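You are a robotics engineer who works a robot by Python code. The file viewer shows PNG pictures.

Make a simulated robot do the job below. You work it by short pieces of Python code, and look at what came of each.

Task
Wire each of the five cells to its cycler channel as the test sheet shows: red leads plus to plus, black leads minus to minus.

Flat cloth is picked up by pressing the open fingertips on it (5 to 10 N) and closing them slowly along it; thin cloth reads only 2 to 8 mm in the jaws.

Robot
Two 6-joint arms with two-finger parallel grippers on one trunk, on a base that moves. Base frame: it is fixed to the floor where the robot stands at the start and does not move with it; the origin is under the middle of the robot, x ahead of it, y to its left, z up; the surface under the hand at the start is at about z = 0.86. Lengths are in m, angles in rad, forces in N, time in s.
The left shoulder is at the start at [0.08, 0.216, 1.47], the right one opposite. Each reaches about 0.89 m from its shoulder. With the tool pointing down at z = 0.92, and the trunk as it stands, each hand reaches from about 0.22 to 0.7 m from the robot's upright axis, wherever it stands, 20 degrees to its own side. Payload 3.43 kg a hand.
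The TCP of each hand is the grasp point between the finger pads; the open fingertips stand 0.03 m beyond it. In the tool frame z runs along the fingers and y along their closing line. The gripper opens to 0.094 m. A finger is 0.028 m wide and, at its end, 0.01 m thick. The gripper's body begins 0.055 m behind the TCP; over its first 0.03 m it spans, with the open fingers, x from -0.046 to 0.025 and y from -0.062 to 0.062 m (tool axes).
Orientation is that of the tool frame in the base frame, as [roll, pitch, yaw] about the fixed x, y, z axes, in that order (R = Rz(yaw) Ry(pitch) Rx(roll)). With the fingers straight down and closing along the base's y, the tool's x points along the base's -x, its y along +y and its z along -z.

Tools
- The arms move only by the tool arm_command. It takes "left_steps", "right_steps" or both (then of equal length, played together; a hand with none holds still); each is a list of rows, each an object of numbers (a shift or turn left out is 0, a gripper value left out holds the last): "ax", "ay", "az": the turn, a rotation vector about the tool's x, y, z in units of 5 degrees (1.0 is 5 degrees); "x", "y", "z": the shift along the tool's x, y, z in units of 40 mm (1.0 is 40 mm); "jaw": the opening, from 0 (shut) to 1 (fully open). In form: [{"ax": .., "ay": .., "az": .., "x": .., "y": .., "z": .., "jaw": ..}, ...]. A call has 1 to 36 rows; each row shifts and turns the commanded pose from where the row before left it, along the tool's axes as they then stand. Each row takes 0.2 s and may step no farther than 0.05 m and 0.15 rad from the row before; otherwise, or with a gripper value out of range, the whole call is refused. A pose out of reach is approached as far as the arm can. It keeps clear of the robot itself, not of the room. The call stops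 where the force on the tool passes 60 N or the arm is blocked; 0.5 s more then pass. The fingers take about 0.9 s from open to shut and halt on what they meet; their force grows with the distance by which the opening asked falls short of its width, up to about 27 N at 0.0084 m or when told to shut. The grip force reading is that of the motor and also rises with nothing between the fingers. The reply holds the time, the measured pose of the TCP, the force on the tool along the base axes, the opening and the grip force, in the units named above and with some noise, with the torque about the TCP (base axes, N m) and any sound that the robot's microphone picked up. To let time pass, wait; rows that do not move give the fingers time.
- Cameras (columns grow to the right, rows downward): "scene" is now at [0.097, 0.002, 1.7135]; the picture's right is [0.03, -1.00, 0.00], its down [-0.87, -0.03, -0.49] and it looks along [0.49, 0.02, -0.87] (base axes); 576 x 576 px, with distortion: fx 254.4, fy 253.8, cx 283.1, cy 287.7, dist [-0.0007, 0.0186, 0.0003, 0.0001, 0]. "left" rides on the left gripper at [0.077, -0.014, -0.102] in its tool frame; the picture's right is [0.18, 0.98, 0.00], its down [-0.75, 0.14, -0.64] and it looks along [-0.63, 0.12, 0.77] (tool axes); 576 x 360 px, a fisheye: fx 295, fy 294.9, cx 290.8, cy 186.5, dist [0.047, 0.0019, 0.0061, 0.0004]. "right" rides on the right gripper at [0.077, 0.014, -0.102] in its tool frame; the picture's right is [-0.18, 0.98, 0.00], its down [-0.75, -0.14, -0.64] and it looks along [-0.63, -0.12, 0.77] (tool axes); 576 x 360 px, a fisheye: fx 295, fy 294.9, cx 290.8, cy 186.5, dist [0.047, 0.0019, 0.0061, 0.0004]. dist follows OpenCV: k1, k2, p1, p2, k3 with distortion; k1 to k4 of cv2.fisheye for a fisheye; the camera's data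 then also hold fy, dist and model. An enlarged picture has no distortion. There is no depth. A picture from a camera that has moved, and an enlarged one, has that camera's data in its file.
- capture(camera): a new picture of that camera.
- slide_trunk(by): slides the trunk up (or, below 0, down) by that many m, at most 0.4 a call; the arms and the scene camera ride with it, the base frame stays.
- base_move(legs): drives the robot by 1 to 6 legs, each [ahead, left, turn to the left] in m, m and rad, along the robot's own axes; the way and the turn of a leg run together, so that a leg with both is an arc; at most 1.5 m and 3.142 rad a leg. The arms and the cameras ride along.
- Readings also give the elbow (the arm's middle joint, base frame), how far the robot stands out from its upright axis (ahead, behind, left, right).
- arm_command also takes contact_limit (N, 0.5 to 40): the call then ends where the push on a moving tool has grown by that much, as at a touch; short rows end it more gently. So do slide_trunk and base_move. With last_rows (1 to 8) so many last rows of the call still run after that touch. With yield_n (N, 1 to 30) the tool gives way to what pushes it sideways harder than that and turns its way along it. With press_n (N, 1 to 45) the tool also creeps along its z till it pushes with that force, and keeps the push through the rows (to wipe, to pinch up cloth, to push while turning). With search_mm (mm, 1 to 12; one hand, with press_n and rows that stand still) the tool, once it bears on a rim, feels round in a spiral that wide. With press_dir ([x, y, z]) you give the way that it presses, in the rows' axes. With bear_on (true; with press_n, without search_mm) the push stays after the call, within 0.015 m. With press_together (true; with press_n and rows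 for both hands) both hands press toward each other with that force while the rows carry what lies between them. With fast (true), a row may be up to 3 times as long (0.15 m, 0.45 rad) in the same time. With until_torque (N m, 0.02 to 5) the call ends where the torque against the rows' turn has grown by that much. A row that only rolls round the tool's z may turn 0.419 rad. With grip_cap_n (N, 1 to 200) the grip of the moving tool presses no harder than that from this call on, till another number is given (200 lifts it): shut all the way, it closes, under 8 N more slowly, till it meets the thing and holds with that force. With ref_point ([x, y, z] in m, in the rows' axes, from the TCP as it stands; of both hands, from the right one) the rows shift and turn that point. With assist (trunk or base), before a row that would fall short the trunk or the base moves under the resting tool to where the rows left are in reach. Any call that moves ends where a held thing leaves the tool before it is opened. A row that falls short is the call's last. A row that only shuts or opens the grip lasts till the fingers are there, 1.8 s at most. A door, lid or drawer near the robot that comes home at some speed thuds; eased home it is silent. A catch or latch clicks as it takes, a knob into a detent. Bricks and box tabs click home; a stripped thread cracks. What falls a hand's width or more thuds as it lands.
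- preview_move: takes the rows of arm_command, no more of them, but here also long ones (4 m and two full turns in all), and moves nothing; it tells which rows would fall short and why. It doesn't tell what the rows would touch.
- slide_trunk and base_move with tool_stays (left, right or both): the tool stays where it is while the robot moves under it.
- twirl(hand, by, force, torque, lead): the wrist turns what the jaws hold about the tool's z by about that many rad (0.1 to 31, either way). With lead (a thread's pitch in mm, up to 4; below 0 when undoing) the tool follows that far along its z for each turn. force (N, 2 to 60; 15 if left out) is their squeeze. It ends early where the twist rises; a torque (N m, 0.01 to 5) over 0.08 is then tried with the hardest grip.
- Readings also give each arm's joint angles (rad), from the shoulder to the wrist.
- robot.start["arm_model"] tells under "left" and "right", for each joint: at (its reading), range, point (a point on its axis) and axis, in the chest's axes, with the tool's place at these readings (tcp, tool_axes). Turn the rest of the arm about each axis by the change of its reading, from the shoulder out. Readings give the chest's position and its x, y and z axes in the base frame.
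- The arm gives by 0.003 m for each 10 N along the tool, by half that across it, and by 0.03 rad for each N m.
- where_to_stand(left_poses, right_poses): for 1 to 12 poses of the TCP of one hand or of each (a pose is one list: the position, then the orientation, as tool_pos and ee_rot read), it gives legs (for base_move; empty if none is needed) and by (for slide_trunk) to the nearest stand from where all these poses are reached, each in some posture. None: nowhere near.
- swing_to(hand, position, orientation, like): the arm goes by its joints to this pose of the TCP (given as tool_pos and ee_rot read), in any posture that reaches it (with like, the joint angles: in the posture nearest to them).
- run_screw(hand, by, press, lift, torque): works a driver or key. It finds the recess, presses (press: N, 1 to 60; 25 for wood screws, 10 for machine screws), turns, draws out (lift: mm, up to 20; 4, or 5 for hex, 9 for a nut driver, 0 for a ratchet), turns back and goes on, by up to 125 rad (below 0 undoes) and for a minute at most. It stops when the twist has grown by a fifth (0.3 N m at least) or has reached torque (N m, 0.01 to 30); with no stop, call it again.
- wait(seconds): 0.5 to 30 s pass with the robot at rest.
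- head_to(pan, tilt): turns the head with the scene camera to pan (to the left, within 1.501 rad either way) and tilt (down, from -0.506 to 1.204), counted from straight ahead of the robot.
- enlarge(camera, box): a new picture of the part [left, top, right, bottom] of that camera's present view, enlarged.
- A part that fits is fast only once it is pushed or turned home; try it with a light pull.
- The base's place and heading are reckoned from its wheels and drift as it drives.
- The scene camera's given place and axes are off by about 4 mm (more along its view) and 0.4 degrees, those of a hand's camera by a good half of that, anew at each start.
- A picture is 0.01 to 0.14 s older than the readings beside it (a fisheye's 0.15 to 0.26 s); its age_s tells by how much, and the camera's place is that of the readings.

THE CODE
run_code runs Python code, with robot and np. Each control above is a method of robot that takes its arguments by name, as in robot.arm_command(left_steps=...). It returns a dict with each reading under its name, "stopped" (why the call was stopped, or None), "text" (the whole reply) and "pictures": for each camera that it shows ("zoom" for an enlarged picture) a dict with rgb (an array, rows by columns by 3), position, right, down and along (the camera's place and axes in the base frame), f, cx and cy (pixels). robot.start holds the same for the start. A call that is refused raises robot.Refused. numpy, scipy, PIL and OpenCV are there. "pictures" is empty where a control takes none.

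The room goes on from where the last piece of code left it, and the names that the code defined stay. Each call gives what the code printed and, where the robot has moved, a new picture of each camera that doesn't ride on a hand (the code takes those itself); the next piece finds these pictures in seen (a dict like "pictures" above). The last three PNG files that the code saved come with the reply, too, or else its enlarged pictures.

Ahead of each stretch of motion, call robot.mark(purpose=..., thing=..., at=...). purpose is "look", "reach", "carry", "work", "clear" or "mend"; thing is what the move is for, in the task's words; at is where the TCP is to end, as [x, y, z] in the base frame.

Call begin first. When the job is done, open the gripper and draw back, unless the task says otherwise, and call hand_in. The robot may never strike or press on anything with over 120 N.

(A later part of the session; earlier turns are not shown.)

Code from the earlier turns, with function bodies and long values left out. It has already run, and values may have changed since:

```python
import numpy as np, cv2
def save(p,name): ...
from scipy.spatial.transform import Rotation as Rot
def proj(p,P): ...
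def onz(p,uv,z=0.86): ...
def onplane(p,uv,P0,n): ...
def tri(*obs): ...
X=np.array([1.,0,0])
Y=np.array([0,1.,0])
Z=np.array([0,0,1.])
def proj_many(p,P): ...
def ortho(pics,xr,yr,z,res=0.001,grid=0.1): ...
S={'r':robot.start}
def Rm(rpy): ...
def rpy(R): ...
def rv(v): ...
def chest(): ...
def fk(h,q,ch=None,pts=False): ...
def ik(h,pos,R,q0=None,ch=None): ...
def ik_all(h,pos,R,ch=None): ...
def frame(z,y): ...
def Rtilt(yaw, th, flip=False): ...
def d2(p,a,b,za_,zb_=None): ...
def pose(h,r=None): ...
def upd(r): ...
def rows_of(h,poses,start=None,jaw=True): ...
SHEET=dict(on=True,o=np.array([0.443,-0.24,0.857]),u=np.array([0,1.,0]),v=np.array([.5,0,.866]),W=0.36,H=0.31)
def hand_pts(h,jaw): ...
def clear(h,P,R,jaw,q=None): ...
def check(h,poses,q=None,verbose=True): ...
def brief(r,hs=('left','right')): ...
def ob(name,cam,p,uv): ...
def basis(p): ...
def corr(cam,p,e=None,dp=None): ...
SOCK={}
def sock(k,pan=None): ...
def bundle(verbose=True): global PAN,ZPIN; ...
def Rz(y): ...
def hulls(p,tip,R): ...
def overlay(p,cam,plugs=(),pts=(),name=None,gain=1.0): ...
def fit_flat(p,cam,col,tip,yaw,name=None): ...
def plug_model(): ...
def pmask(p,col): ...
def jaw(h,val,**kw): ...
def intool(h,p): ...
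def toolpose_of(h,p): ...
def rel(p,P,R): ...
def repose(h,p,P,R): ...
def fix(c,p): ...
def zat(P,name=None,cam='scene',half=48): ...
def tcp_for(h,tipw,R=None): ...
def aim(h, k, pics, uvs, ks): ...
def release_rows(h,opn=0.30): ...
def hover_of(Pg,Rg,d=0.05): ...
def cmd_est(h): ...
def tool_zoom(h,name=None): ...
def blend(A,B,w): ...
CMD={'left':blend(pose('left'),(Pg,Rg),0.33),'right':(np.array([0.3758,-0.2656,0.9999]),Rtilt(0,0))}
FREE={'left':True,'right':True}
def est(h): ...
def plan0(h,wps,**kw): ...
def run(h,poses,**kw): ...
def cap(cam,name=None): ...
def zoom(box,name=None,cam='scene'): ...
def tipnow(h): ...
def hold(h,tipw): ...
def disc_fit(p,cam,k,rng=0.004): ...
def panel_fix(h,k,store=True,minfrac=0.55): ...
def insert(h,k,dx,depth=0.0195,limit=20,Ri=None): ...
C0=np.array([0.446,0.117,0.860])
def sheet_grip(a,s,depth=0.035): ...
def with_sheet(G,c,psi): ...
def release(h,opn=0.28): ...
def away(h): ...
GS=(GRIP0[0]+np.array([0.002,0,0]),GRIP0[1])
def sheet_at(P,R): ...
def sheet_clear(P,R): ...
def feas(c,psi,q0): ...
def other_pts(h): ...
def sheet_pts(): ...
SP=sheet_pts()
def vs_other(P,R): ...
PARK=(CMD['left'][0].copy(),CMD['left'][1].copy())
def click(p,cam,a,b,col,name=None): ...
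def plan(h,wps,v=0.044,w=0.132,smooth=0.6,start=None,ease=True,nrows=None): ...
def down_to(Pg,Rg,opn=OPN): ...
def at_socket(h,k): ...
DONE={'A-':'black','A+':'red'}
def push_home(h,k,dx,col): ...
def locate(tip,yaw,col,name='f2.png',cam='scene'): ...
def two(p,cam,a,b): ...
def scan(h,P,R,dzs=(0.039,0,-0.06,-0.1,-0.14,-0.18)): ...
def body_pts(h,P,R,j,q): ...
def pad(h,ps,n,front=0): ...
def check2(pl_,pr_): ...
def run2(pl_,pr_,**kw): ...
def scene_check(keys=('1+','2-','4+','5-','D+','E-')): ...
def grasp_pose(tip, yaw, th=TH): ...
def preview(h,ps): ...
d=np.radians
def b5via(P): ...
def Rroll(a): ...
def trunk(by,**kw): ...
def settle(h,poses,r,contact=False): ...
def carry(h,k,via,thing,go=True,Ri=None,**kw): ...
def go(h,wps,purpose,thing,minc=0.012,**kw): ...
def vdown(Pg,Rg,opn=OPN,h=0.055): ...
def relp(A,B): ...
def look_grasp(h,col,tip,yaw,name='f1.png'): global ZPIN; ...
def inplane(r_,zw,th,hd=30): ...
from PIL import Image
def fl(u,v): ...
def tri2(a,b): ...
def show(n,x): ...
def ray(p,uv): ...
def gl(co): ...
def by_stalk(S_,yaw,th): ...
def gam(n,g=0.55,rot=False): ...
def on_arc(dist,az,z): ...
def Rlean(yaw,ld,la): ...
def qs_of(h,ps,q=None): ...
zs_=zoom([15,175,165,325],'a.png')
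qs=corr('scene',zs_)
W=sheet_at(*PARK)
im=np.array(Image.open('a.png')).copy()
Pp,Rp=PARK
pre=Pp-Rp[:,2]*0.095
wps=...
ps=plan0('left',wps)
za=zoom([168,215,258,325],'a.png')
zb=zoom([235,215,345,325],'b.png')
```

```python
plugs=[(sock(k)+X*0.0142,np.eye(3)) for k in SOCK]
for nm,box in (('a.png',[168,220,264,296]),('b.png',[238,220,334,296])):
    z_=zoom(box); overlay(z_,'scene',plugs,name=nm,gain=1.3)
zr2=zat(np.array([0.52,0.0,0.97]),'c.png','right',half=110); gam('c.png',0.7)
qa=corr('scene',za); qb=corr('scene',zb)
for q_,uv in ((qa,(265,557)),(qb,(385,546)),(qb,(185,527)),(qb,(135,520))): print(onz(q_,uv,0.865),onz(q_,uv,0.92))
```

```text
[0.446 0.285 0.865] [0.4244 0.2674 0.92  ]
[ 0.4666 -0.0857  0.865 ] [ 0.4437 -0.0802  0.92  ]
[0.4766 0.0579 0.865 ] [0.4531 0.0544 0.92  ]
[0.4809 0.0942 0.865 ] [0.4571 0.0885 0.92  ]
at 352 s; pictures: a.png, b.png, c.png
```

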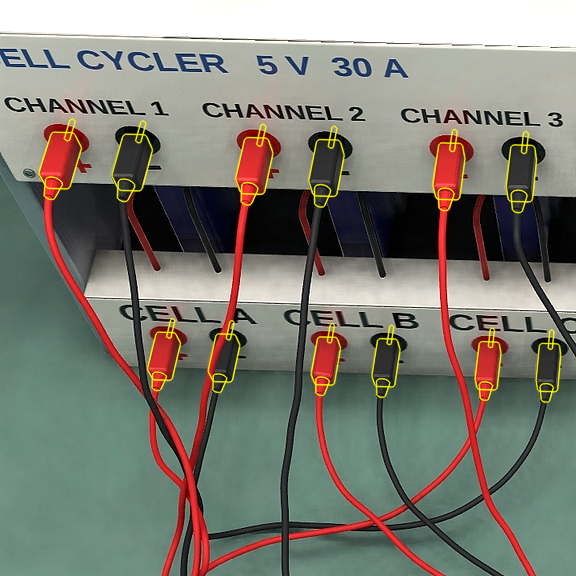

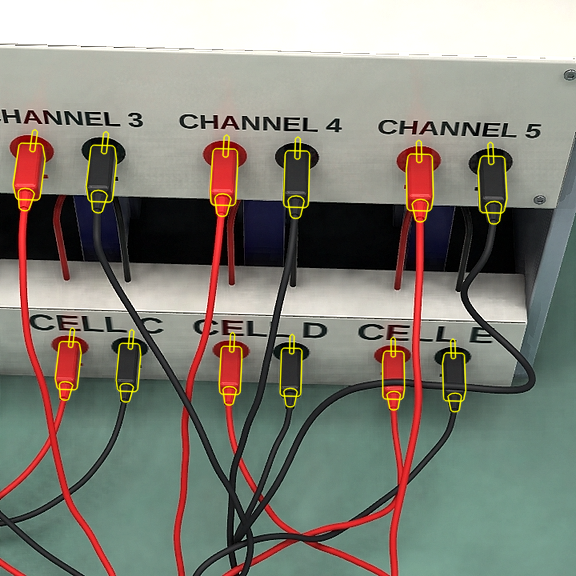

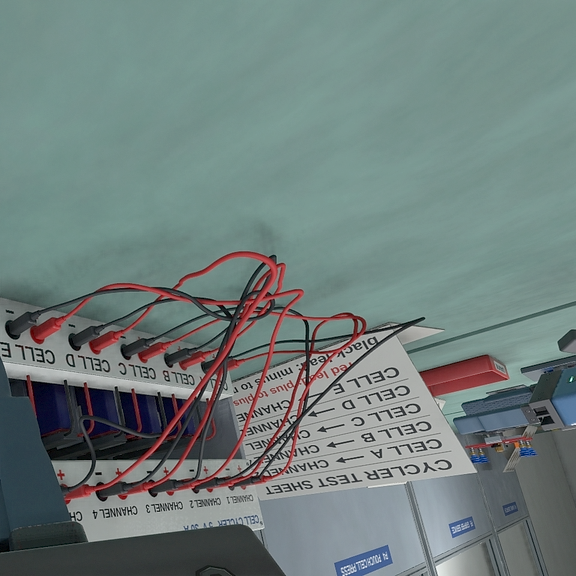

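```python
OW,OR=other_pts('right')
def env_clear(W):
    # hanging leads: a wedge in front of the panel
    m=(W[:,1]>-0.18)&(W[:,1]<0.42)&(W[:,2]<1.15)
    if not m.any(): return 1.0
    xe=np.interp(W[m,2],[0.86,0.93,1.0,1.10,1.15],[0.45,0.445,0.49,0.57,0.62]); xe=np.where(W[m,1]>0.2,xe-0.04,xe)
    return float((xe-W[m,0]).min())
def show_path(ps,q):
    for p_,R_,j_ in ps:
        q,e=ik('left',p_,R_,q); W=sheet_at(p_,R_); J=fk('left',q,pts=True)[2]
        A=np.array([J[3]+(J[5]-J[3])*t for t in np.linspace(0,1,8)]+[J[0]+(J[3]-J[0])*t for t in np.linspace(0,1,8)])
        print(p_.round(3),'j',q[[0,1,3,4,5,6]].round(2),'cyc %.3f wall %.3f'%sheet_clear(p_,R_)[:2],'leads %.3f'%env_clear(W),'low %.3f minx %.3f'%(W[:,2].min(),W[:,0].min()),'R %.2f'%vs_other(p_,R_),'arm %.2f'%np.linalg.norm(W[:,None]-A[None],axis=2).min(),'' if e<1e-3 else 'ERR %.3f'%e)
    return q
cs=[((0.493,0.59,0.915),99.7,0.7),((0.47,0.585,1.08),93,1),((0.425,0.55,1.205),76,1),((0.39,0.42,1.24),48,1),((0.37,0.27,1.215),16,1),((0.31,0.17,1.10),5,1),((0.245,0.122,0.95),0,1),((0.236,0.117,0.872),0,0.6)]
wS=[with_sheet(GS,c,d(p))+(0,s) for c,p,s in cs]
qP,_=ik('left',*PARK,np.array(S['r']['left_joint angles']))
psS=plan('left',wS,start=PARK,v=0.036,w=0.09); print(len(psS)); qE=show_path(psS,qP)
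_=show_path([with_sheet(GS,(x,0.117,0.861),0)+(0,) for x in (0.3,0.36,0.412)],qE)
```

```text
37
[0.513 0.696 1.046] j [ 1.09  0.65  0.37  1.95 -1.02 -1.7 ] cyc 0.197 wall 0.036 leads 1.000 low 0.872 minx 0.462 R 0.92 arm 0.17 
[0.511 0.697 1.071] j [ 1.1   0.53  0.69  1.82 -0.97 -1.47] cyc 0.197 wall 0.038 leads 1.000 low 0.897 minx 0.461 R 0.92 arm 0.17 
[0.509 0.696 1.099] j [ 1.1   0.48  0.88  1.72 -0.96 -1.31] cyc 0.195 wall 0.040 leads 1.000 low 0.925 minx 0.460 R 0.91 arm 0.17 
[0.507 0.695 1.135] j [ 1.11  0.45  1.04  1.62 -0.97 -1.14] cyc 0.192 wall 0.044 leads 1.000 low 0.960 minx 0.460 R 0.90 arm 0.17 
[0.505 0.693 1.17 ] j [ 1.12  0.44  1.17  1.54 -1.01 -1.  ] cyc 0.187 wall 0.048 leads 1.000 low 0.995 minx 0.460 R 0.89 arm 0.17 
[0.503 0.691 1.205] j [ 1.13  0.44  1.28  1.48 -1.04 -0.88] cyc 0.182 wall 0.052 leads 1.000 low 1.031 minx 0.460 R 0.88 arm 0.17 
[0.5   0.689 1.24 ] j [ 1.13  0.46  1.36  1.44 -1.09 -0.77] cyc 0.176 wall 0.056 leads 1.000 low 1.066 minx 0.460 R 0.87 arm 0.17 
[0.497 0.681 1.274] j [ 1.14  0.48  1.43  1.42 -1.17 -0.67] cyc 0.159 wall 0.065 leads 1.000 low 1.099 minx 0.462 R 0.86 arm 0.17 
[0.493 0.668 1.308] j [ 1.15  0.51  1.49  1.42 -1.26 -0.59] cyc 0.122 wall 0.063 leads 1.000 low 1.134 minx 0.450 R 0.85 arm 0.17 
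[0.489 0.656 1.341] j [ 1.16  0.55  1.54  1.44 -1.35 -0.52] cyc 0.085 wall 0.063 leads 1.000 low 1.166 minx 0.438 R 0.83 arm 0.17 
[0.485 0.64  1.369] j [ 1.16  0.58  1.57  1.47 -1.42 -0.45] cyc 0.050 wall 0.063 leads 1.000 low 1.195 minx 0.428 R 0.82 arm 0.17 
[0.484 0.615 1.384] j [ 1.15  0.59  1.62  1.51 -1.49 -0.41] cyc 0.035 wall 0.064 leads 1.000 low 1.210 minx 0.419 R 0.80 arm 0.17 
[0.484 0.585 1.391] j [ 1.12  0.57  1.67  1.54 -1.54 -0.38] cyc 0.042 wall 0.066 leads 1.000 low 1.217 minx 0.411 R 0.77 arm 0.17 
[0.484 0.554 1.398] j [ 1.1   0.56  1.71  1.58 -1.59 -0.34] cyc 0.048 wall 0.071 leads 1.000 low 1.223 minx 0.405 R 0.74 arm 0.17 
[0.484 0.523 1.404] j [ 1.06  0.55  1.75  1.62 -1.63 -0.31] cyc 0.054 wall 0.079 leads 1.000 low 1.229 minx 0.399 R 0.71 arm 0.17 
[0.484 0.493 1.41 ] j [ 1.03  0.54  1.79  1.66 -1.67 -0.28] cyc 0.060 wall 0.089 leads 1.000 low 1.235 minx 0.393 R 0.66 arm 0.16 
[0.484 0.461 1.412] j [ 0.99  0.53  1.83  1.7  -1.7  -0.25] cyc 0.063 wall 0.101 leads 1.000 low 1.238 minx 0.388 R 0.61 arm 0.16 
[0.483 0.429 1.409] j [ 0.94  0.5   1.87  1.73 -1.73 -0.24] cyc 0.060 wall 0.117 leads 1.000 low 1.235 minx 0.383 R 0.56 arm 0.15 
[0.482 0.394 1.405] j [ 0.89  0.48  1.9   1.76 -1.75 -0.23] cyc 0.056 wall 0.136 leads 1.000 low 1.231 minx 0.379 R 0.50 arm 0.14 
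[0.481 0.362 1.401] j [ 0.83  0.45  1.93  1.78 -1.77 -0.22] cyc 0.052 wall 0.156 leads 1.000 low 1.227 minx 0.375 R 0.45 arm 0.14 
[0.48  0.329 1.397] j [ 0.76  0.43  1.95  1.8  -1.79 -0.21] cyc 0.048 wall 0.178 leads 1.000 low 1.223 minx 0.373 R 0.40 arm 0.14 
[0.479 0.296 1.393] j [ 0.7   0.41  1.97  1.81 -1.8  -0.21] cyc 0.043 wall 0.202 leads 1.000 low 1.218 minx 0.371 R 0.36 arm 0.13 
[0.475 0.265 1.384] j [ 0.63  0.38  1.99  1.82 -1.81 -0.23] cyc 0.036 wall 0.227 leads 1.000 low 1.210 minx 0.367 R 0.32 arm 0.13 
[0.464 0.238 1.364] j [ 0.59  0.31  2.01  1.81 -1.82 -0.26] cyc 0.037 wall 0.252 leads 1.000 low 1.190 minx 0.356 R 0.28 arm 0.13 
[0.452 0.215 1.342] j [ 0.54  0.24  2.04  1.8  -1.83 -0.31] cyc 0.057 wall 0.275 leads 1.000 low 1.167 minx 0.345 R 0.26 arm 0.14 
[0.439 0.191 1.319] j [ 0.5   0.17  2.05  1.78 -1.84 -0.37] cyc 0.081 wall 0.299 leads 0.029 low 1.144 minx 0.333 R 0.23 arm 0.14 
[0.427 0.167 1.296] j [ 0.45  0.1   2.06  1.75 -1.84 -0.43] cyc 0.105 wall 0.323 leads 0.030 low 1.121 minx 0.321 R 0.21 arm 0.15 
[0.414 0.146 1.271] j [ 0.41  0.03  2.05  1.73 -1.84 -0.51] cyc 0.129 wall 0.346 leads 0.029 low 1.097 minx 0.309 R 0.18 arm 0.15 
[0.4   0.132 1.241] j [ 0.38 -0.03  2.03  1.7  -1.85 -0.6 ] cyc 0.151 wall 0.368 leads 0.027 low 1.066 minx 0.295 R 0.17 arm 0.15 
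[0.386 0.12  1.211] j [ 0.35 -0.09  1.99  1.67 -1.86 -0.7 ] cyc 0.171 wall 0.387 leads 0.022 low 1.036 minx 0.282 R 0.16 arm 0.16 
[0.372 0.108 1.18 ] j [ 0.33 -0.14  1.95  1.64 -1.86 -0.81] cyc 0.190 wall 0.406 leads 0.017 low 1.006 minx 0.269 R 0.16 arm 0.16 
[0.359 0.097 1.15 ] j [ 0.31 -0.19  1.89  1.61 -1.86 -0.91] cyc 0.208 wall 0.425 leads 0.016 low 0.976 minx 0.256 R 0.15 arm 0.16 
[0.349 0.089 1.123] j [ 0.29 -0.21  1.83  1.58 -1.85 -1.  ] cyc 0.222 wall 0.440 leads 0.011 low 0.948 minx 0.246 R 0.14 arm 0.16 
[0.344 0.086 1.099] j [ 0.28 -0.22  1.76  1.56 -1.85 -1.08] cyc 0.227 wall 0.445 leads 0.005 low 0.925 minx 0.242 R 0.14 arm 0.16 
[0.342 0.084 1.078] j [ 0.28 -0.21  1.69  1.54 -1.84 -1.15] cyc 0.229 wall 0.447 leads 0.009 low 0.904 minx 0.240 R 0.14 arm 0.16 
[0.339 0.083 1.057] j [ 0.27 -0.21  1.61  1.52 -1.84 -1.22] cyc 0.232 wall 0.450 leads 0.013 low 0.883 minx 0.237 R 0.14 arm 0.16 
[0.338 0.082 1.046] j [ 0.27 -0.2   1.57  1.51 -1.84 -1.25] cyc 0.233 wall 0.451 leads 0.015 low 0.872 minx 0.236 R 0.14 arm 0.16 
[0.402 0.082 1.035] j [ 0.22 -0.02  1.36  1.52 -1.78 -1.28] cyc 0.169 wall 0.387 leads -0.048 low 0.861 minx 0.300 R 0.14 arm 0.17 
[0.462 0.082 1.035] j [ 0.19  0.16  1.15  1.52 -1.75 -1.32] cyc 0.109 wall 0.327 leads -0.108 low 0.861 minx 0.360 R 0.16 arm 0.17 
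[0.514 0.082 1.035] j [ 0.16  0.33  0.89  1.51 -1.72 -1.39] cyc 0.057 wall 0.275 leads -0.160 low 0.861 minx 0.412 R 0.18 arm 0.17
at 352 s; pictures: none, as the robot has not moved
```

```python
print(qP.round(2),ik('left',*PARK,np.array(S['r']['left_joint angles']))[1],scan('left',*PARK,(0.039,0.02,0.0)))
psA=plan0('left',[(Pp-Rp[:,2]*0.02,Rp,0.35),(Pp,Rp,0.3,0.5)],v=0.03); preview('left',psA); qs_of('left',psA)
print({k:v for k,v in S['r'].items() if 'stands' in k})
zl_=zoom([200,0,380,240],'b.png','left'); ql=corr('left',zl_)
im=np.array(Image.open('b.png')).copy()
o_=sheet_at(*PARK)
for P_ in o_:
    if np.linalg.norm(P_-Pp)<0.2:
        u=proj(ql,P_); cv2.circle(im,(int(round(u[0])),int(round(u[1]))),2,(255,255,0),-1)
for s in np.linspace(-0.035,0.0,3):
    u=proj(ql,Pp+Rp[:,2]*s); cv2.drawMarker(im,(int(u[0]),int(u[1])),(0,255,255),cv2.MARKER_CROSS,9,1)
Image.fromarray(im).save('b.png')
```

```text
[ 1.09  0.71  0.    0.22  2.   -1.04 -1.8 ] 0.00476582542594163 ['x0.005', '0.49/-1.00/-1.6', '0.70/-0.96/-1.5']
every row is in reach
[0.444 0.684 1.034] cam [0.346 0.611 0.967] j [ 1.21  0.72  1.8  -1.08 -1.52] 
[0.469 0.689 1.034] cam [0.371 0.616 0.967] j [ 1.17  0.6   1.86 -1.06 -1.59] 
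[0.491 0.692 1.034] cam [0.392 0.619 0.967] j [ 1.13  0.41  1.93 -1.05 -1.69] 
[0.507 0.695 1.034] cam [0.408 0.622 0.967] j [ 1.1   0.22  2.   -1.06 -1.8 ] ERR 0.003
[0.513 0.696 1.034] cam [0.415 0.623 0.967] j [ 1.09  0.22  2.   -1.04 -1.8 ] ERR 0.005
{'stands out': [0.467, 0.332, 0.726, 0.572]}
at 352 s; pictures: scene, b.png
```

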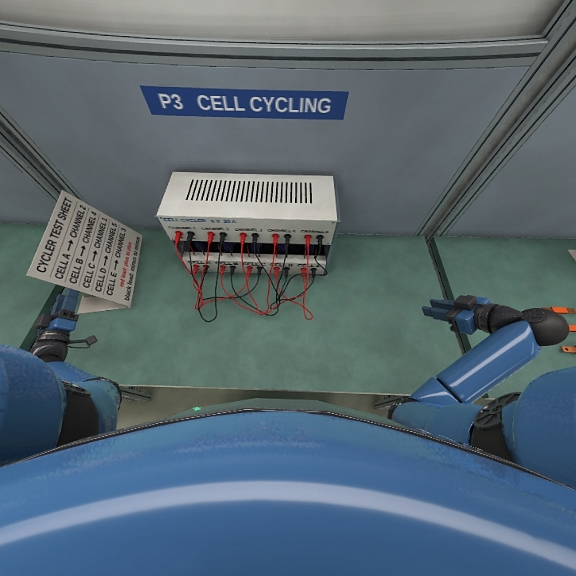

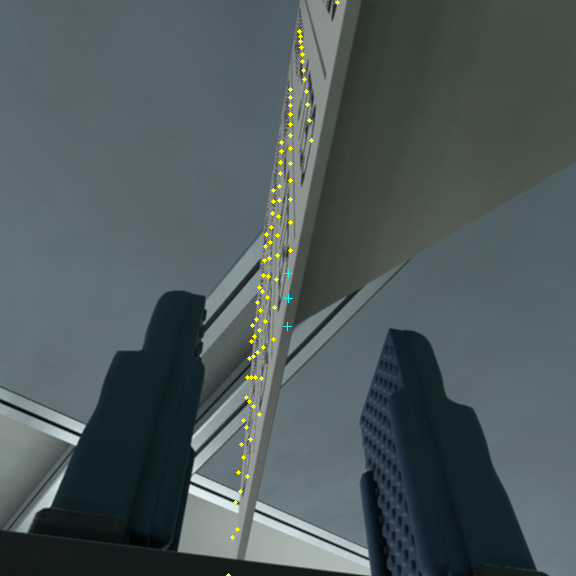

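```python
robot.mark(purpose='reach',thing='test sheet, to put it back',at=Pp.tolist())
trunk(-0.03,tool_stays='left')
psA=plan0('left',[(Pp-Rp[:,2]*0.06,Rp,0.42),(Pp-Rp[:,2]*0.02,Rp,0.33),(Pp,Rp,0.28,0.5)],v=0.03); e1,_,_=check('left',psA)
if e1<1e-3 and preview('left',psA):
    r=run('left',psA)
    zl_=zoom([200,0,380,240],'b.png','left')
```

```text
left p [0.4314 0.6827 1.0332] rpy [-90.4  60.1 -80.3] F [0.1, -0.4, -0.8] T [-0.01, -0.04, -0.01] gap 0.042 grip 0.1
right p [ 0.4083 -0.4183  1.0792] rpy [-179.7   42.1 -139.9] F [-0.4, -0.3, 0.4] T [-0.01, 0.01, 0.02] gap 0.0256 grip 0.1
t 353.2 stopped None []
chest [-0.0006, -0.0003, 1.4783] [-0.809, 0.031]
   left off [-0.2  0.7 -0.4]
   right off [-1.5  1.5 -0.8]
left 5 rows; ik err 0.0000 dq 0.10 {'table': (0.085, 4), 'cycler': (0.273, 4), 'sheet': (0.01, 4)} q [ 1.09  0.56  0.    0.61  1.86 -0.97 -1.54]
every row is in reach
left p [0.5145 0.6955 1.0358] rpy [-90.   60.  -80.1] F [1.0, -0.2, -0.1] T [0.0, 0.02, 0.01] gap 0.0257 grip 0.1
t 355.1 stopped None ["left joints allow a turn about the tool's z of: [1.396, -4.538]"]
  err mm [ 1.2 -0.9  2.1] deg [ 0.01 -0.01 -0.26]
at 355 s; pictures: scene, b.png
```

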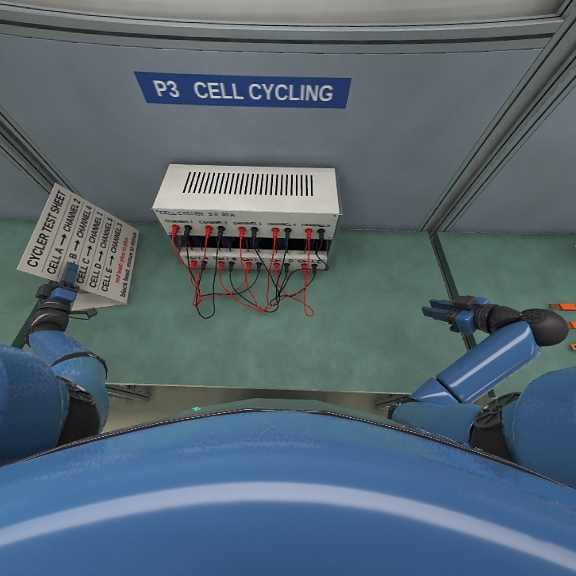

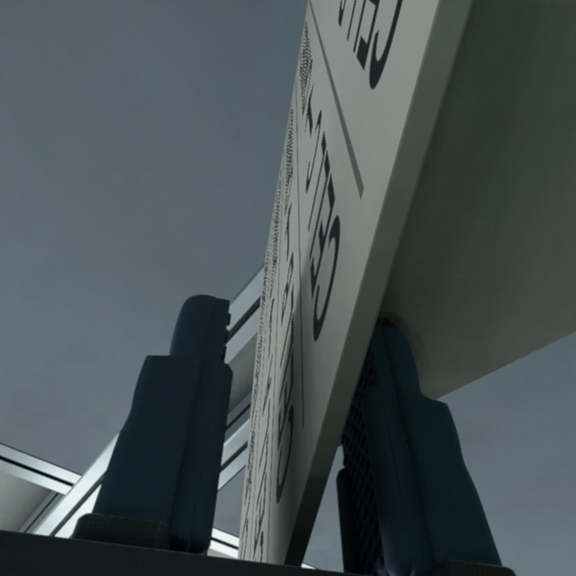

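```python
r=jaw('left',0); SHEET['on']=False
OW,OR=other_pts('right')
cs=[((0.493,0.59,0.915),99.7,0.75),((0.47,0.585,1.08),93,1),((0.425,0.55,1.215),76,1),((0.39,0.42,1.245),48,1),((0.365,0.27,1.22),16,1),((0.30,0.17,1.10),5,1),((0.24,0.122,0.95),0,1),((0.234,0.117,0.878),0,0.65)]
wS=[with_sheet(GS,c,d(p))+(0,s) for c,p,s in cs]
psS=plan0('left',wS,v=0.038,w=0.093); print(len(psS)); qE=show_path(psS,np.array(S['r']['left_joint angles'])); preview('left',psS)
```

```text
left p [0.5146 0.6958 1.0361] rpy [-90.1  60.  -80.2] F [-0.2, 0.3, 0.4] T [-0.01, 0.03, 0.03] gap 0.0073 grip 27.3
t 355.6 stopped None ["left joints allow a turn about the tool's z of: [1.396, -4.538]"]
35
[0.513 0.696 1.049] j [ 1.09  0.52  0.74  1.8  -0.95 -1.43] cyc 0.197 wall 0.036 leads 1.000 low 0.874 minx 0.462 R 0.91 arm 0.17 
[0.511 0.696 1.077] j [ 1.1   0.47  0.92  1.71 -0.94 -1.28] cyc 0.196 wall 0.038 leads 1.000 low 0.902 minx 0.461 R 0.91 arm 0.17 
[0.509 0.696 1.111] j [ 1.1   0.44  1.07  1.61 -0.95 -1.12] cyc 0.195 wall 0.041 leads 1.000 low 0.936 minx 0.460 R 0.90 arm 0.17 
[0.506 0.694 1.147] j [ 1.11  0.43  1.2   1.53 -0.98 -0.97] cyc 0.190 wall 0.045 leads 1.000 low 0.972 minx 0.460 R 0.89 arm 0.17 
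[0.504 0.692 1.185] j [ 1.12  0.44  1.31  1.46 -1.03 -0.84] cyc 0.185 wall 0.049 leads 1.000 low 1.010 minx 0.460 R 0.88 arm 0.17 
[0.502 0.69  1.222] j [ 1.13  0.46  1.39  1.41 -1.08 -0.73] cyc 0.180 wall 0.054 leads 1.000 low 1.047 minx 0.460 R 0.87 arm 0.17 
[0.499 0.685 1.259] j [ 1.14  0.49  1.47  1.38 -1.14 -0.62] cyc 0.168 wall 0.060 leads 1.000 low 1.085 minx 0.461 R 0.86 arm 0.17 
[0.495 0.675 1.294] j [ 1.15  0.52  1.52  1.38 -1.23 -0.54] cyc 0.141 wall 0.064 leads 1.000 low 1.120 minx 0.456 R 0.85 arm 0.17 
[0.491 0.662 1.33 ] j [ 1.16  0.56  1.57  1.4  -1.32 -0.46] cyc 0.104 wall 0.063 leads 1.000 low 1.155 minx 0.444 R 0.84 arm 0.17 
[0.487 0.649 1.363] j [ 1.16  0.61  1.6   1.44 -1.39 -0.39] cyc 0.069 wall 0.063 leads 1.000 low 1.189 minx 0.433 R 0.83 arm 0.17 
[0.484 0.629 1.388] j [ 1.15  0.64  1.63  1.48 -1.46 -0.34] cyc 0.044 wall 0.064 leads 1.000 low 1.213 minx 0.423 R 0.81 arm 0.17 
[0.484 0.6   1.397] j [ 1.14  0.64  1.68  1.52 -1.52 -0.3 ] cyc 0.047 wall 0.065 leads 1.000 low 1.222 minx 0.415 R 0.79 arm 0.17 
[0.484 0.568 1.403] j [ 1.11  0.63  1.72  1.57 -1.57 -0.27] cyc 0.053 wall 0.069 leads 1.000 low 1.228 minx 0.408 R 0.76 arm 0.17 
[0.484 0.537 1.408] j [ 1.08  0.62  1.76  1.61 -1.61 -0.24] cyc 0.059 wall 0.075 leads 1.000 low 1.234 minx 0.401 R 0.73 arm 0.17 
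[0.484 0.504 1.414] j [ 1.04  0.61  1.8   1.65 -1.65 -0.2 ] cyc 0.064 wall 0.085 leads 1.000 low 1.239 minx 0.395 R 0.69 arm 0.16 
[0.484 0.473 1.417] j [ 1.    0.6   1.84  1.69 -1.68 -0.17] cyc 0.068 wall 0.097 leads 1.000 low 1.243 minx 0.390 R 0.63 arm 0.16 
[0.482 0.438 1.415] j [ 0.96  0.57  1.88  1.73 -1.7  -0.15] cyc 0.066 wall 0.113 leads 1.000 low 1.241 minx 0.384 R 0.57 arm 0.15 
[0.481 0.405 1.411] j [ 0.91  0.54  1.92  1.77 -1.73 -0.14] cyc 0.062 wall 0.131 leads 1.000 low 1.237 minx 0.378 R 0.52 arm 0.14 
[0.479 0.37  1.407] j [ 0.85  0.52  1.95  1.79 -1.75 -0.13] cyc 0.058 wall 0.153 leads 1.000 low 1.233 minx 0.374 R 0.47 arm 0.14 
[0.477 0.336 1.403] j [ 0.78  0.49  1.98  1.82 -1.76 -0.12] cyc 0.054 wall 0.176 leads 1.000 low 1.229 minx 0.370 R 0.42 arm 0.13 
[0.475 0.301 1.399] j [ 0.71  0.47  2.01  1.84 -1.78 -0.11] cyc 0.049 wall 0.202 leads 1.000 low 1.224 minx 0.367 R 0.37 arm 0.13 
[0.471 0.27  1.391] j [ 0.65  0.44  2.03  1.85 -1.79 -0.12] cyc 0.042 wall 0.228 leads 1.000 low 1.216 minx 0.363 R 0.33 arm 0.13 
[0.46  0.242 1.371] j [ 0.6   0.37  2.06  1.84 -1.8  -0.15] cyc 0.042 wall 0.254 leads 1.000 low 1.197 minx 0.352 R 0.29 arm 0.13 
[0.446 0.217 1.347] j [ 0.56  0.29  2.1   1.83 -1.81 -0.2 ] cyc 0.061 wall 0.279 leads 1.000 low 1.173 minx 0.339 R 0.26 arm 0.13 
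[0.432 0.192 1.322] j [ 0.51  0.2   2.12  1.81 -1.82 -0.26] cyc 0.088 wall 0.306 leads 0.039 low 1.148 minx 0.325 R 0.23 arm 0.13 
[0.418 0.168 1.298] j [ 0.46  0.13  2.14  1.79 -1.83 -0.32] cyc 0.113 wall 0.331 leads 0.040 low 1.124 minx 0.313 R 0.20 arm 0.14 
[0.404 0.146 1.271] j [ 0.42  0.05  2.14  1.76 -1.83 -0.41] cyc 0.138 wall 0.356 leads 0.038 low 1.096 minx 0.299 R 0.17 arm 0.15 
[0.391 0.131 1.24 ] j [ 0.39 -0.03  2.12  1.73 -1.85 -0.51] cyc 0.160 wall 0.377 leads 0.036 low 1.066 minx 0.286 R 0.15 arm 0.15 
[0.377 0.119 1.207] j [ 0.36 -0.1   2.08  1.7  -1.86 -0.62] cyc 0.181 wall 0.397 leads 0.029 low 1.033 minx 0.273 R 0.14 arm 0.15 
[0.363 0.106 1.175] j [ 0.33 -0.16  2.03  1.66 -1.86 -0.73] cyc 0.200 wall 0.416 leads 0.023 low 1.001 minx 0.260 R 0.14 arm 0.16 
[0.35  0.094 1.142] j [ 0.3  -0.2   1.97  1.63 -1.86 -0.84] cyc 0.218 wall 0.435 leads 0.020 low 0.968 minx 0.248 R 0.13 arm 0.16 
[0.342 0.087 1.114] j [ 0.29 -0.23  1.91  1.6  -1.85 -0.94] cyc 0.229 wall 0.446 leads 0.013 low 0.940 minx 0.240 R 0.14 arm 0.16 
[0.339 0.085 1.089] j [ 0.28 -0.23  1.83  1.58 -1.85 -1.02] cyc 0.232 wall 0.450 leads 0.011 low 0.914 minx 0.237 R 0.13 arm 0.16 
[0.337 0.083 1.065] j [ 0.27 -0.23  1.76  1.56 -1.84 -1.1 ] cyc 0.234 wall 0.452 leads 0.015 low 0.890 minx 0.235 R 0.13 arm 0.16 
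[0.336 0.082 1.052] j [ 0.27 -0.23  1.71  1.55 -1.84 -1.14] cyc 0.235 wall 0.453 leads 0.017 low 0.878 minx 0.234 R 0.13 arm 0.16 
every row is in reach
at 356 s; pictures: scene
```

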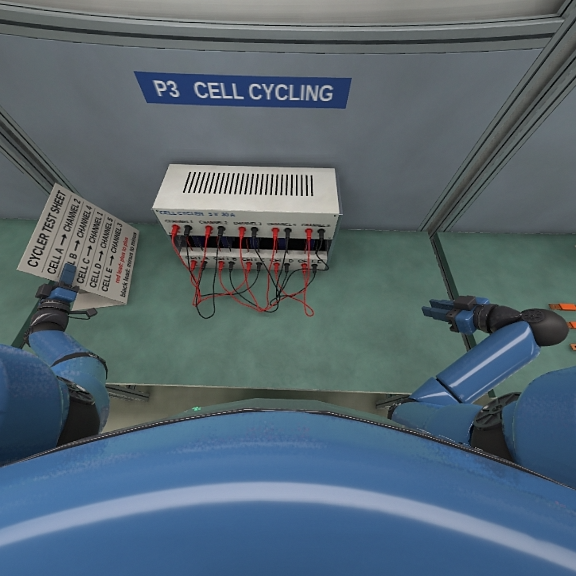

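```python
robot.mark(purpose='carry',thing='test sheet back to its place',at=with_sheet(GS,(0.412,0.117,0.86),0)[0].tolist())
ps1=plan0('left',wS[:2]+[with_sheet(GS,(0.44,0.562,1.185),d(82))+(0,1)],v=0.04,w=0.095); check('left',ps1)
r=run('left',ps1)
def sheet_overlay(name,box=None,cam='scene'):
    p_=zoom(box,None,cam) if box else cap(cam); q_=corr(cam,p_); im=p_['rgb'].copy(); P_,R_=est('left'); Rr_=R_@GS[1].T
    T=np.array([0.1525,0,0.264]); cn=np.array([[0,0,0],[0,-0.358,0],T+[0,-0.358,0],T,[0,0,0],[0.198,0,0],[0.198,-0.358,0],[0,-0.358,0]])
    Wc=P_+(cn+C0-GS[0])@Rr_.T
    for a_,b_ in zip(Wc[:-1],Wc[1:]):
        for t in np.linspace(0,1,12):
            u=proj(q_,a_+(b_-a_)*t); cv2.circle(im,(int(round(u[0])),int(round(u[1]))),1,(255,255,0),-1)
    Image.fromarray(im).save(name); return p_
_=sheet_overlay('a.png',[0,40,300,340])
_=sheet_overlay('b.png',[330,30,530,230],'right')
```

```text
left 10 rows; ik err 0.0000 dq 0.19 {'table': (0.1, 0), 'cycler': (0.275, 0)} q [ 1.16  0.61  0.    1.6   1.4  -1.35 -0.39]
left p [0.4877 0.6597 1.3588] rpy [-90.7  60.  -98.9] F [0.1, 1.2, -3.4] T [0.06, 0.35, -0.01] gap 0.0073 grip 26.9
t 358.1 stopped None ["left joints allow a turn about the tool's z of: [2.618, -3.316]"]
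  err mm [-1.1  1.3 -0.7] deg [ 0.09  0.26 -0.39]
at 358 s; pictures: scene, a.png, b.png
```

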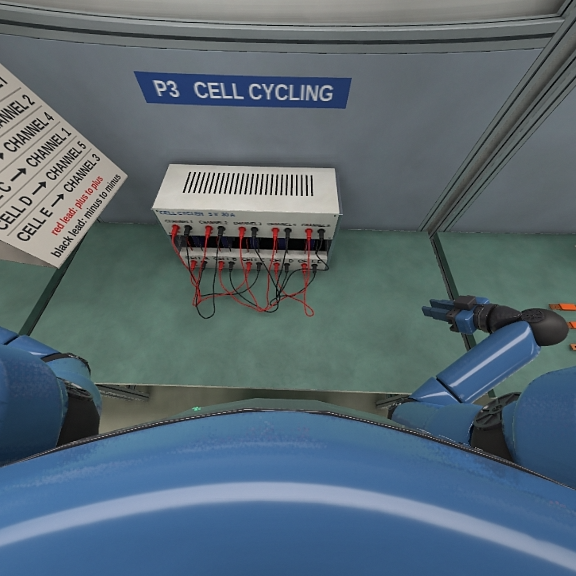

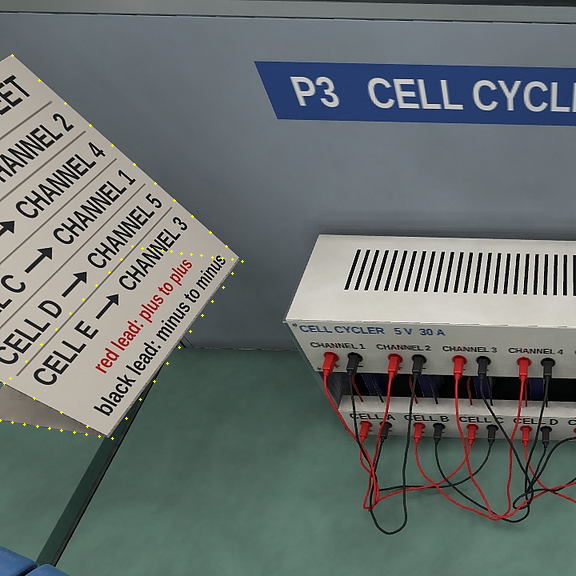

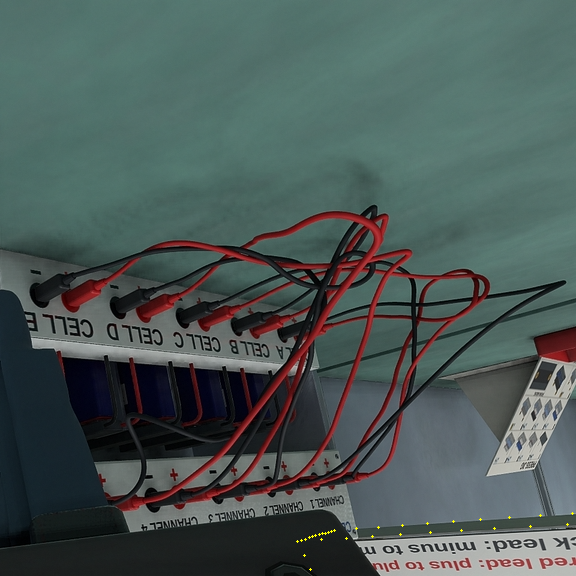

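```python
w2=[with_sheet(GS,(0.42,0.535,1.228),d(73))+(0,1)]+wS[3:]
ps2=plan0('left',w2,v=0.038,w=0.093); print(len(ps2), min(sheet_clear(p_,R_)[0] for p_,R_,j_ in ps2), min(env_clear(sheet_at(p_,R_)) for p_,R_,j_ in ps2)); e1,_,_=check('left',ps2)
if e1<1e-3 and preview('left',ps2):
    r=run('left',ps2)
    _=sheet_overlay('a.png',[200,200,420,420])
    _=sheet_overlay('b.png',[280,0,576,230],'right')
```

```text
26 0.04209788144471361 0.011054803163724591
left 26 rows; ik err 0.0000 dq 0.11 {'table': (0.104, 25), 'cycler': (0.218, 18)} q [ 0.27 -0.23  0.    1.72  1.54 -1.84 -1.14]
every row is in reach
left p [0.3361 0.08   1.0523] rpy [-90.5  60.7 179.7] F [0.2, -0.5, -3.0] T [0.36, 0.0, 0.02] gap 0.0073 grip 27.0
t 363.9 stopped None ["left joints allow a turn about the tool's z of: [1.745, -4.014]"]
  err mm [-0.2 -2.1 -0.2] deg [ 0.15 -0.68  0.1 ]
at 364 s; pictures: scene, a.png, b.png
```

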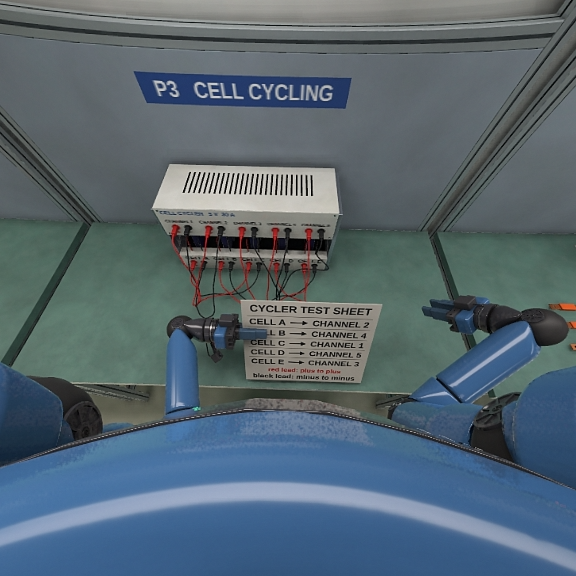

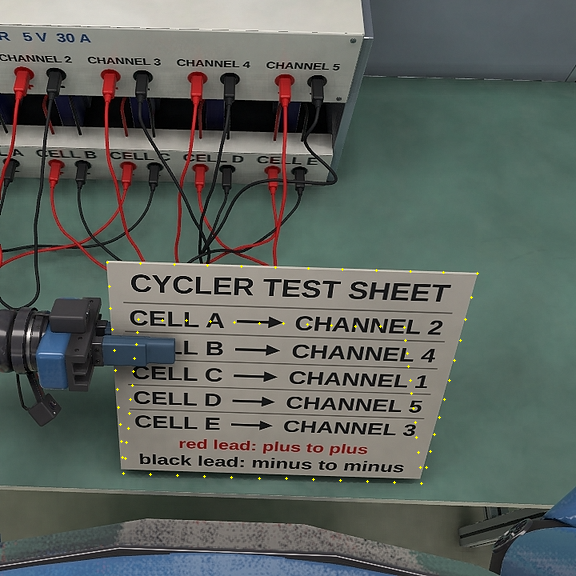

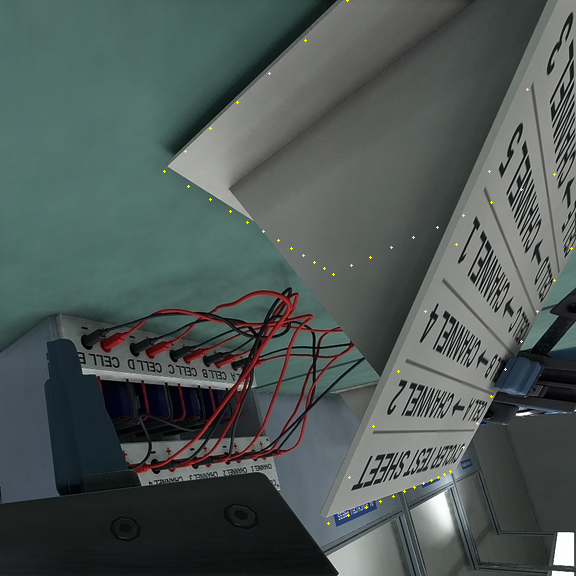

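```python
w3=[with_sheet(GS,(0.245,0.117,0.866),0)+(0,0.6),with_sheet(GS,(0.27,0.117,0.8645),0)+(0,1),with_sheet(GS,(0.34,0.117,0.8645),0)+(0,1)]
ps3=plan0('left',w3,v=0.014); e1,_,_=check('left',ps3)
if e1<1e-3 and preview('left',ps3):
    r=run('left',ps3)
    _=sheet_overlay('a.png',[165,195,385,415])
    zr2=zat(np.array([0.55,-0.02,0.95]),'b.png','right',half=90); gam('b.png',0.75,True)
    cap('left','l.png')
```

```text
left 10 rows; ik err 0.0000 dq 0.04 {'table': (0.09, 4), 'cycler': (0.148, 9)} q [ 0.19  0.06  0.    1.37  1.54 -1.76 -1.19]
every row is in reach
left p [0.4427 0.0818 1.0387] rpy [ -89.9   60.  -179.8] F [0.3, -0.2, -3.1] T [0.32, 0.01, -0.01] gap 0.0073 grip 27.1
t 366.4 stopped None ["left joints allow a turn about the tool's z of: [1.745, -4.189]"]
  err mm [ 0.4 -0.3 -0.3] deg [-0.13 -0.05  0.07]
at 366 s; pictures: scene, a.png, b.png, l.png
```

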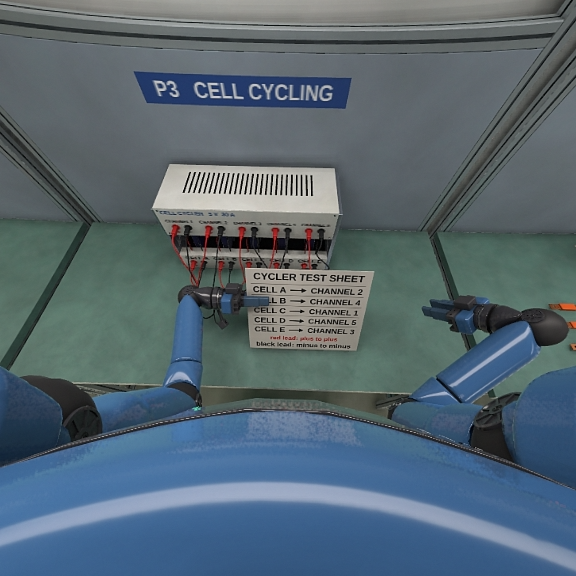

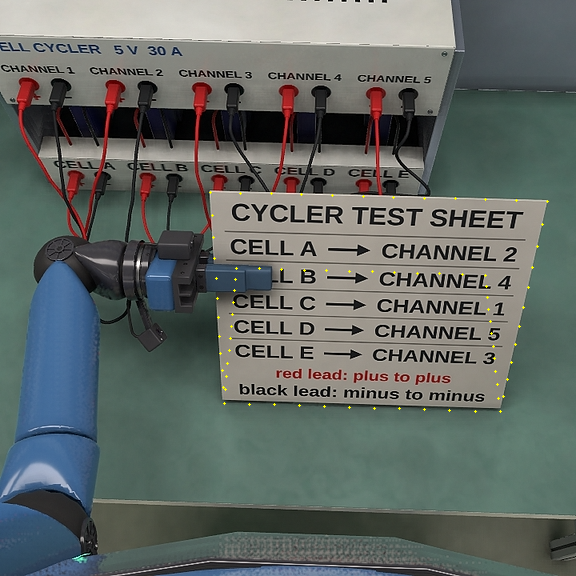

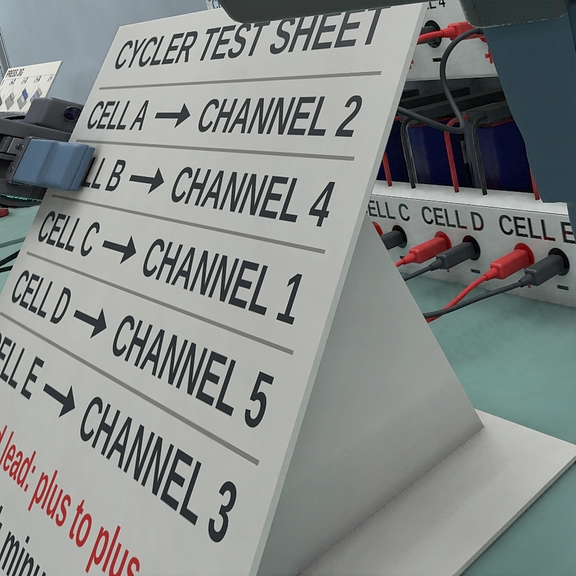

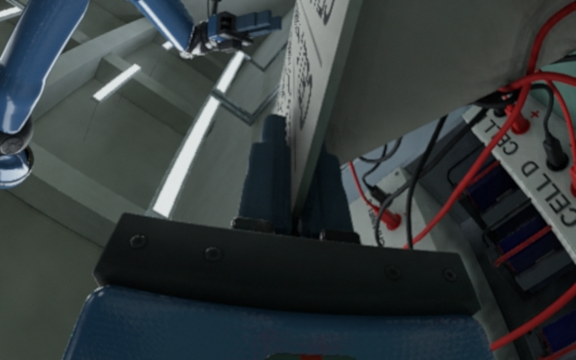

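```python
ps4=[with_sheet(GS,(x,0.117,z_),0)+(0,) for x,z_ in ((0.355,0.864),(0.375,0.8635),(0.395,0.8635),(0.414,0.8635))]; e1,_,_=check('left',ps4)
if e1<1e-3 and preview('left',ps4):
    r=run('left',ps4,contact_limit=4)
    _=sheet_overlay('a.png',[165,195,365,395])
    zr2=zat(np.array([0.6,-0.02,0.95]),'b.png','right',half=70); gam('b.png',0.75,True)
    cap('left','l.png')
```

```text
left 4 rows; ik err 0.0000 dq 0.09 {'table': (0.089, 1), 'cycler': (0.074, 3)} q [ 0.16  0.29  0.    1.06  1.53 -1.73 -1.27]
every row is in reach
left p [0.5171 0.0823 1.0363] rpy [ -89.9   60.  -180. ] F [-0.6, -0.3, -2.4] T [0.31, 0.09, -0.01] gap 0.0073 grip 26.4
t 369.8 stopped None ["left joints allow a turn about the tool's z of: [1.745, -4.189]"]
  err mm [ 0.8  0.2 -1.7] deg [-0.13 -0.05 -0.1 ]
at 370 s; pictures: scene, a.png, b.png, l.png
```

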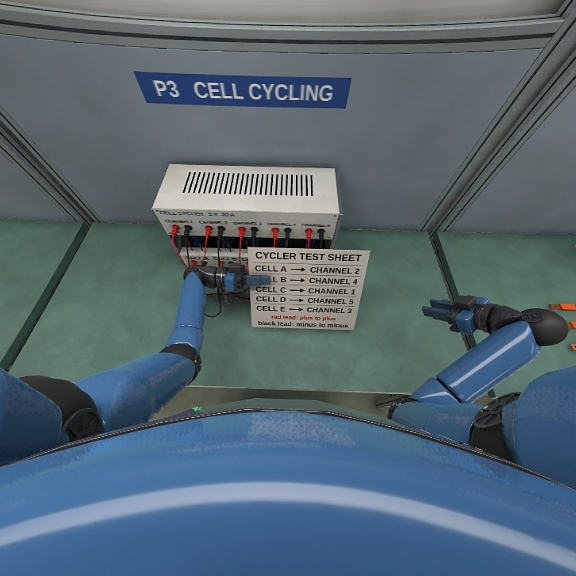

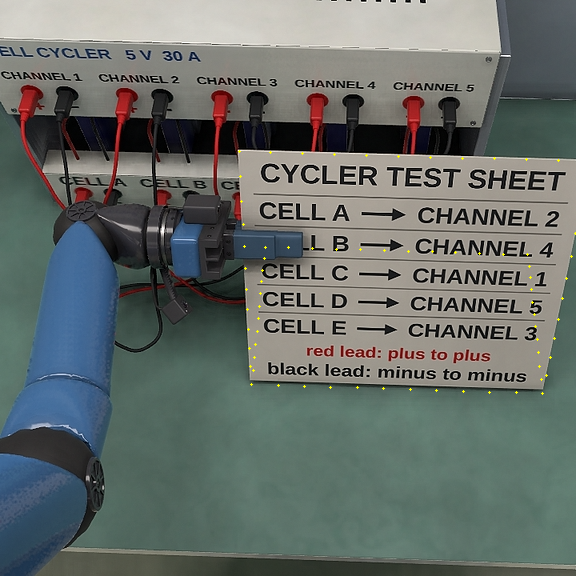

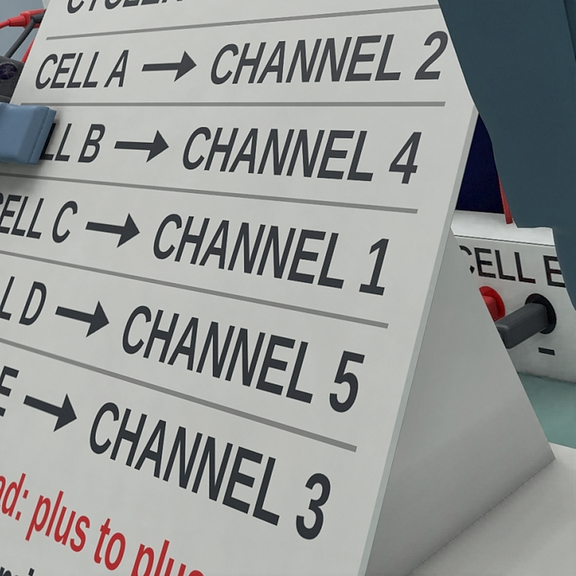

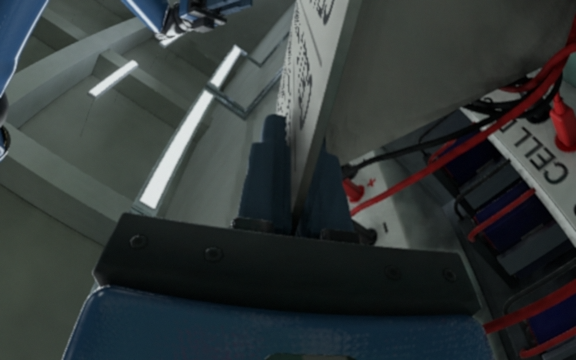

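```python
P,R=CMD['left']
r=run('left',[(P-Z*0.003,R,0),(P-Z*0.006,R,0)],contact_limit=3)
r=upd(robot.wait(seconds=0.5)); brief(r,('left',))
print('corner',est('left')[0]+C0-GS[0])
```

```text
left p [0.5179 0.0823 1.0354] rpy [ -89.7   60.2 -179.7] F [0.3, -0.1, -0.4] T [0.43, 0.02, -0.03] gap 0.0073 grip 27.0
t 370.9 stopped stopped in row 2 (left hand): the force on the tool changed by as much as was asked; the commanded pose now lies on the row's line, as far along as the tool got ["left joints allow a turn about the tool's z of: [1.571, -4.189]", "stopped in row 2 (left hand): the force on the tool changed by as much as was asked; the commanded pose now lies on the row's line, as far along as the tool got"]
  err mm [1.4 0.1 3.9] deg [-0.18 -0.15  0.01]
left p [0.5178 0.0822 1.0354] rpy [ -89.7   60.1 -179.7] F [-0.5, 1.1, -1.5] T [0.26, 0.07, -0.01] gap 0.0073 grip 26.9
t 371.5 stopped None []
corner [0.4155 0.1171 0.8609]
at 371 s; pictures: scene
```

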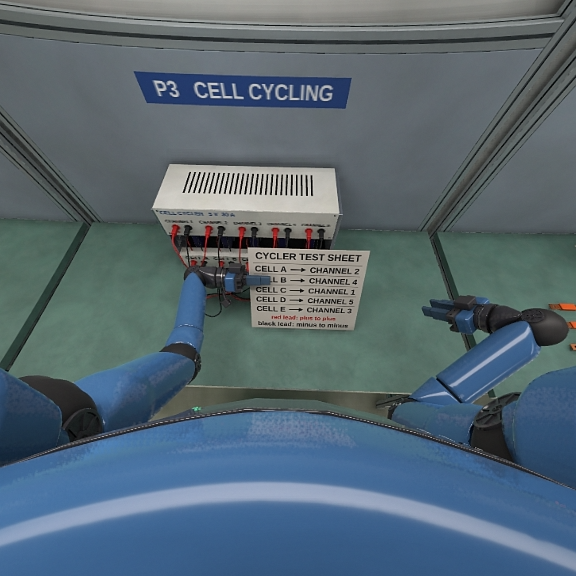

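```python
CMD['left']=(pose('left')[0],CMD['left'][1]); FREE['left']=True
robot.mark(purpose='clear',thing='test sheet, back in its place',at=[0.40,0.36,1.12])
r=jaw('left',0.5)
P,R=CMD['left']; nrm=-R[:,1]; print(nrm)
_=sheet_overlay('a.png',[165,195,365,395]); cap('left','l.png')
```

```text
left p [0.518  0.0822 1.035 ] rpy [ -89.7   60.  -179.6] F [-0.3, 0.1, 0.1] T [0.01, 0.02, 0.05] gap 0.0472 grip 0.1
t 372.6 stopped None ["left joints allow a turn about the tool's z of: [1.571, -4.189]"]
[-0.8661 -0.0007  0.4999]
at 373 s; pictures: scene, a.png, l.png
```

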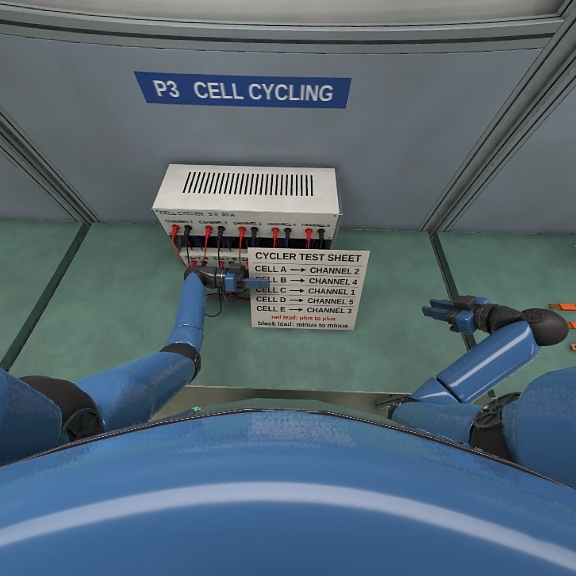

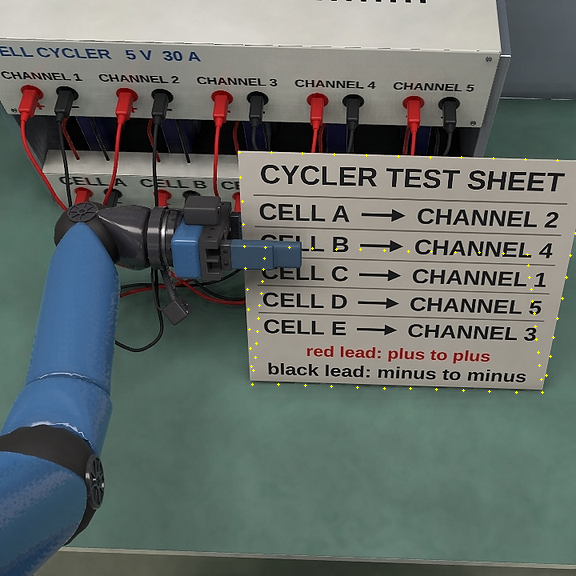

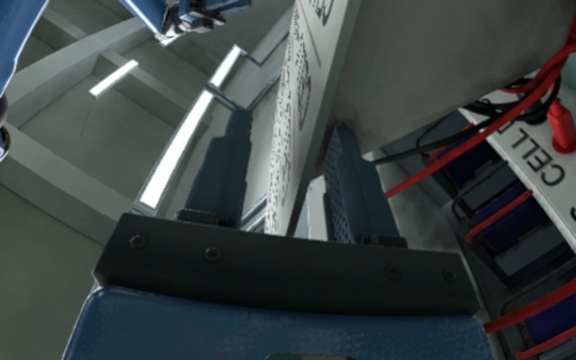

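```python
ps5=[(P+nrm*a+Y*b,R,0.5) for a,b in ((0.008,0.012),(0.012,0.04),(0.013,0.074),(0.03,0.086),(0.06,0.09))]; e1,_,_=check('left',ps5)
if e1<1e-3 and preview('left',ps5):
    r=run('left',ps5,contact_limit=3)
    z_=zoom([165,210,305,350],'a.png'); gam('a.png',0.75); cap('left','l.png')
```

```text
left 5 rows; ik err 0.0000 dq 0.16 {'table': (0.091, 0), 'cycler': (0.079, 0)} q [ 0.4   0.19  0.    1.29  1.53 -1.96 -1.14]
every row is in reach
left p [0.465  0.1719 1.0644] rpy [ -89.8   60.  -179.7] F [-0.3, 0.6, -0.1] T [-0.01, 0.0, 0.0] gap 0.0472 grip 0.1
t 378.2 stopped None ["left joints allow a turn about the tool's z of: [1.745, -4.014]"]
  err mm [-0.8 -0.3 -1. ] deg [-0.13 -0.04  0.1 ]
at 378 s; pictures: scene, a.png, l.png
```

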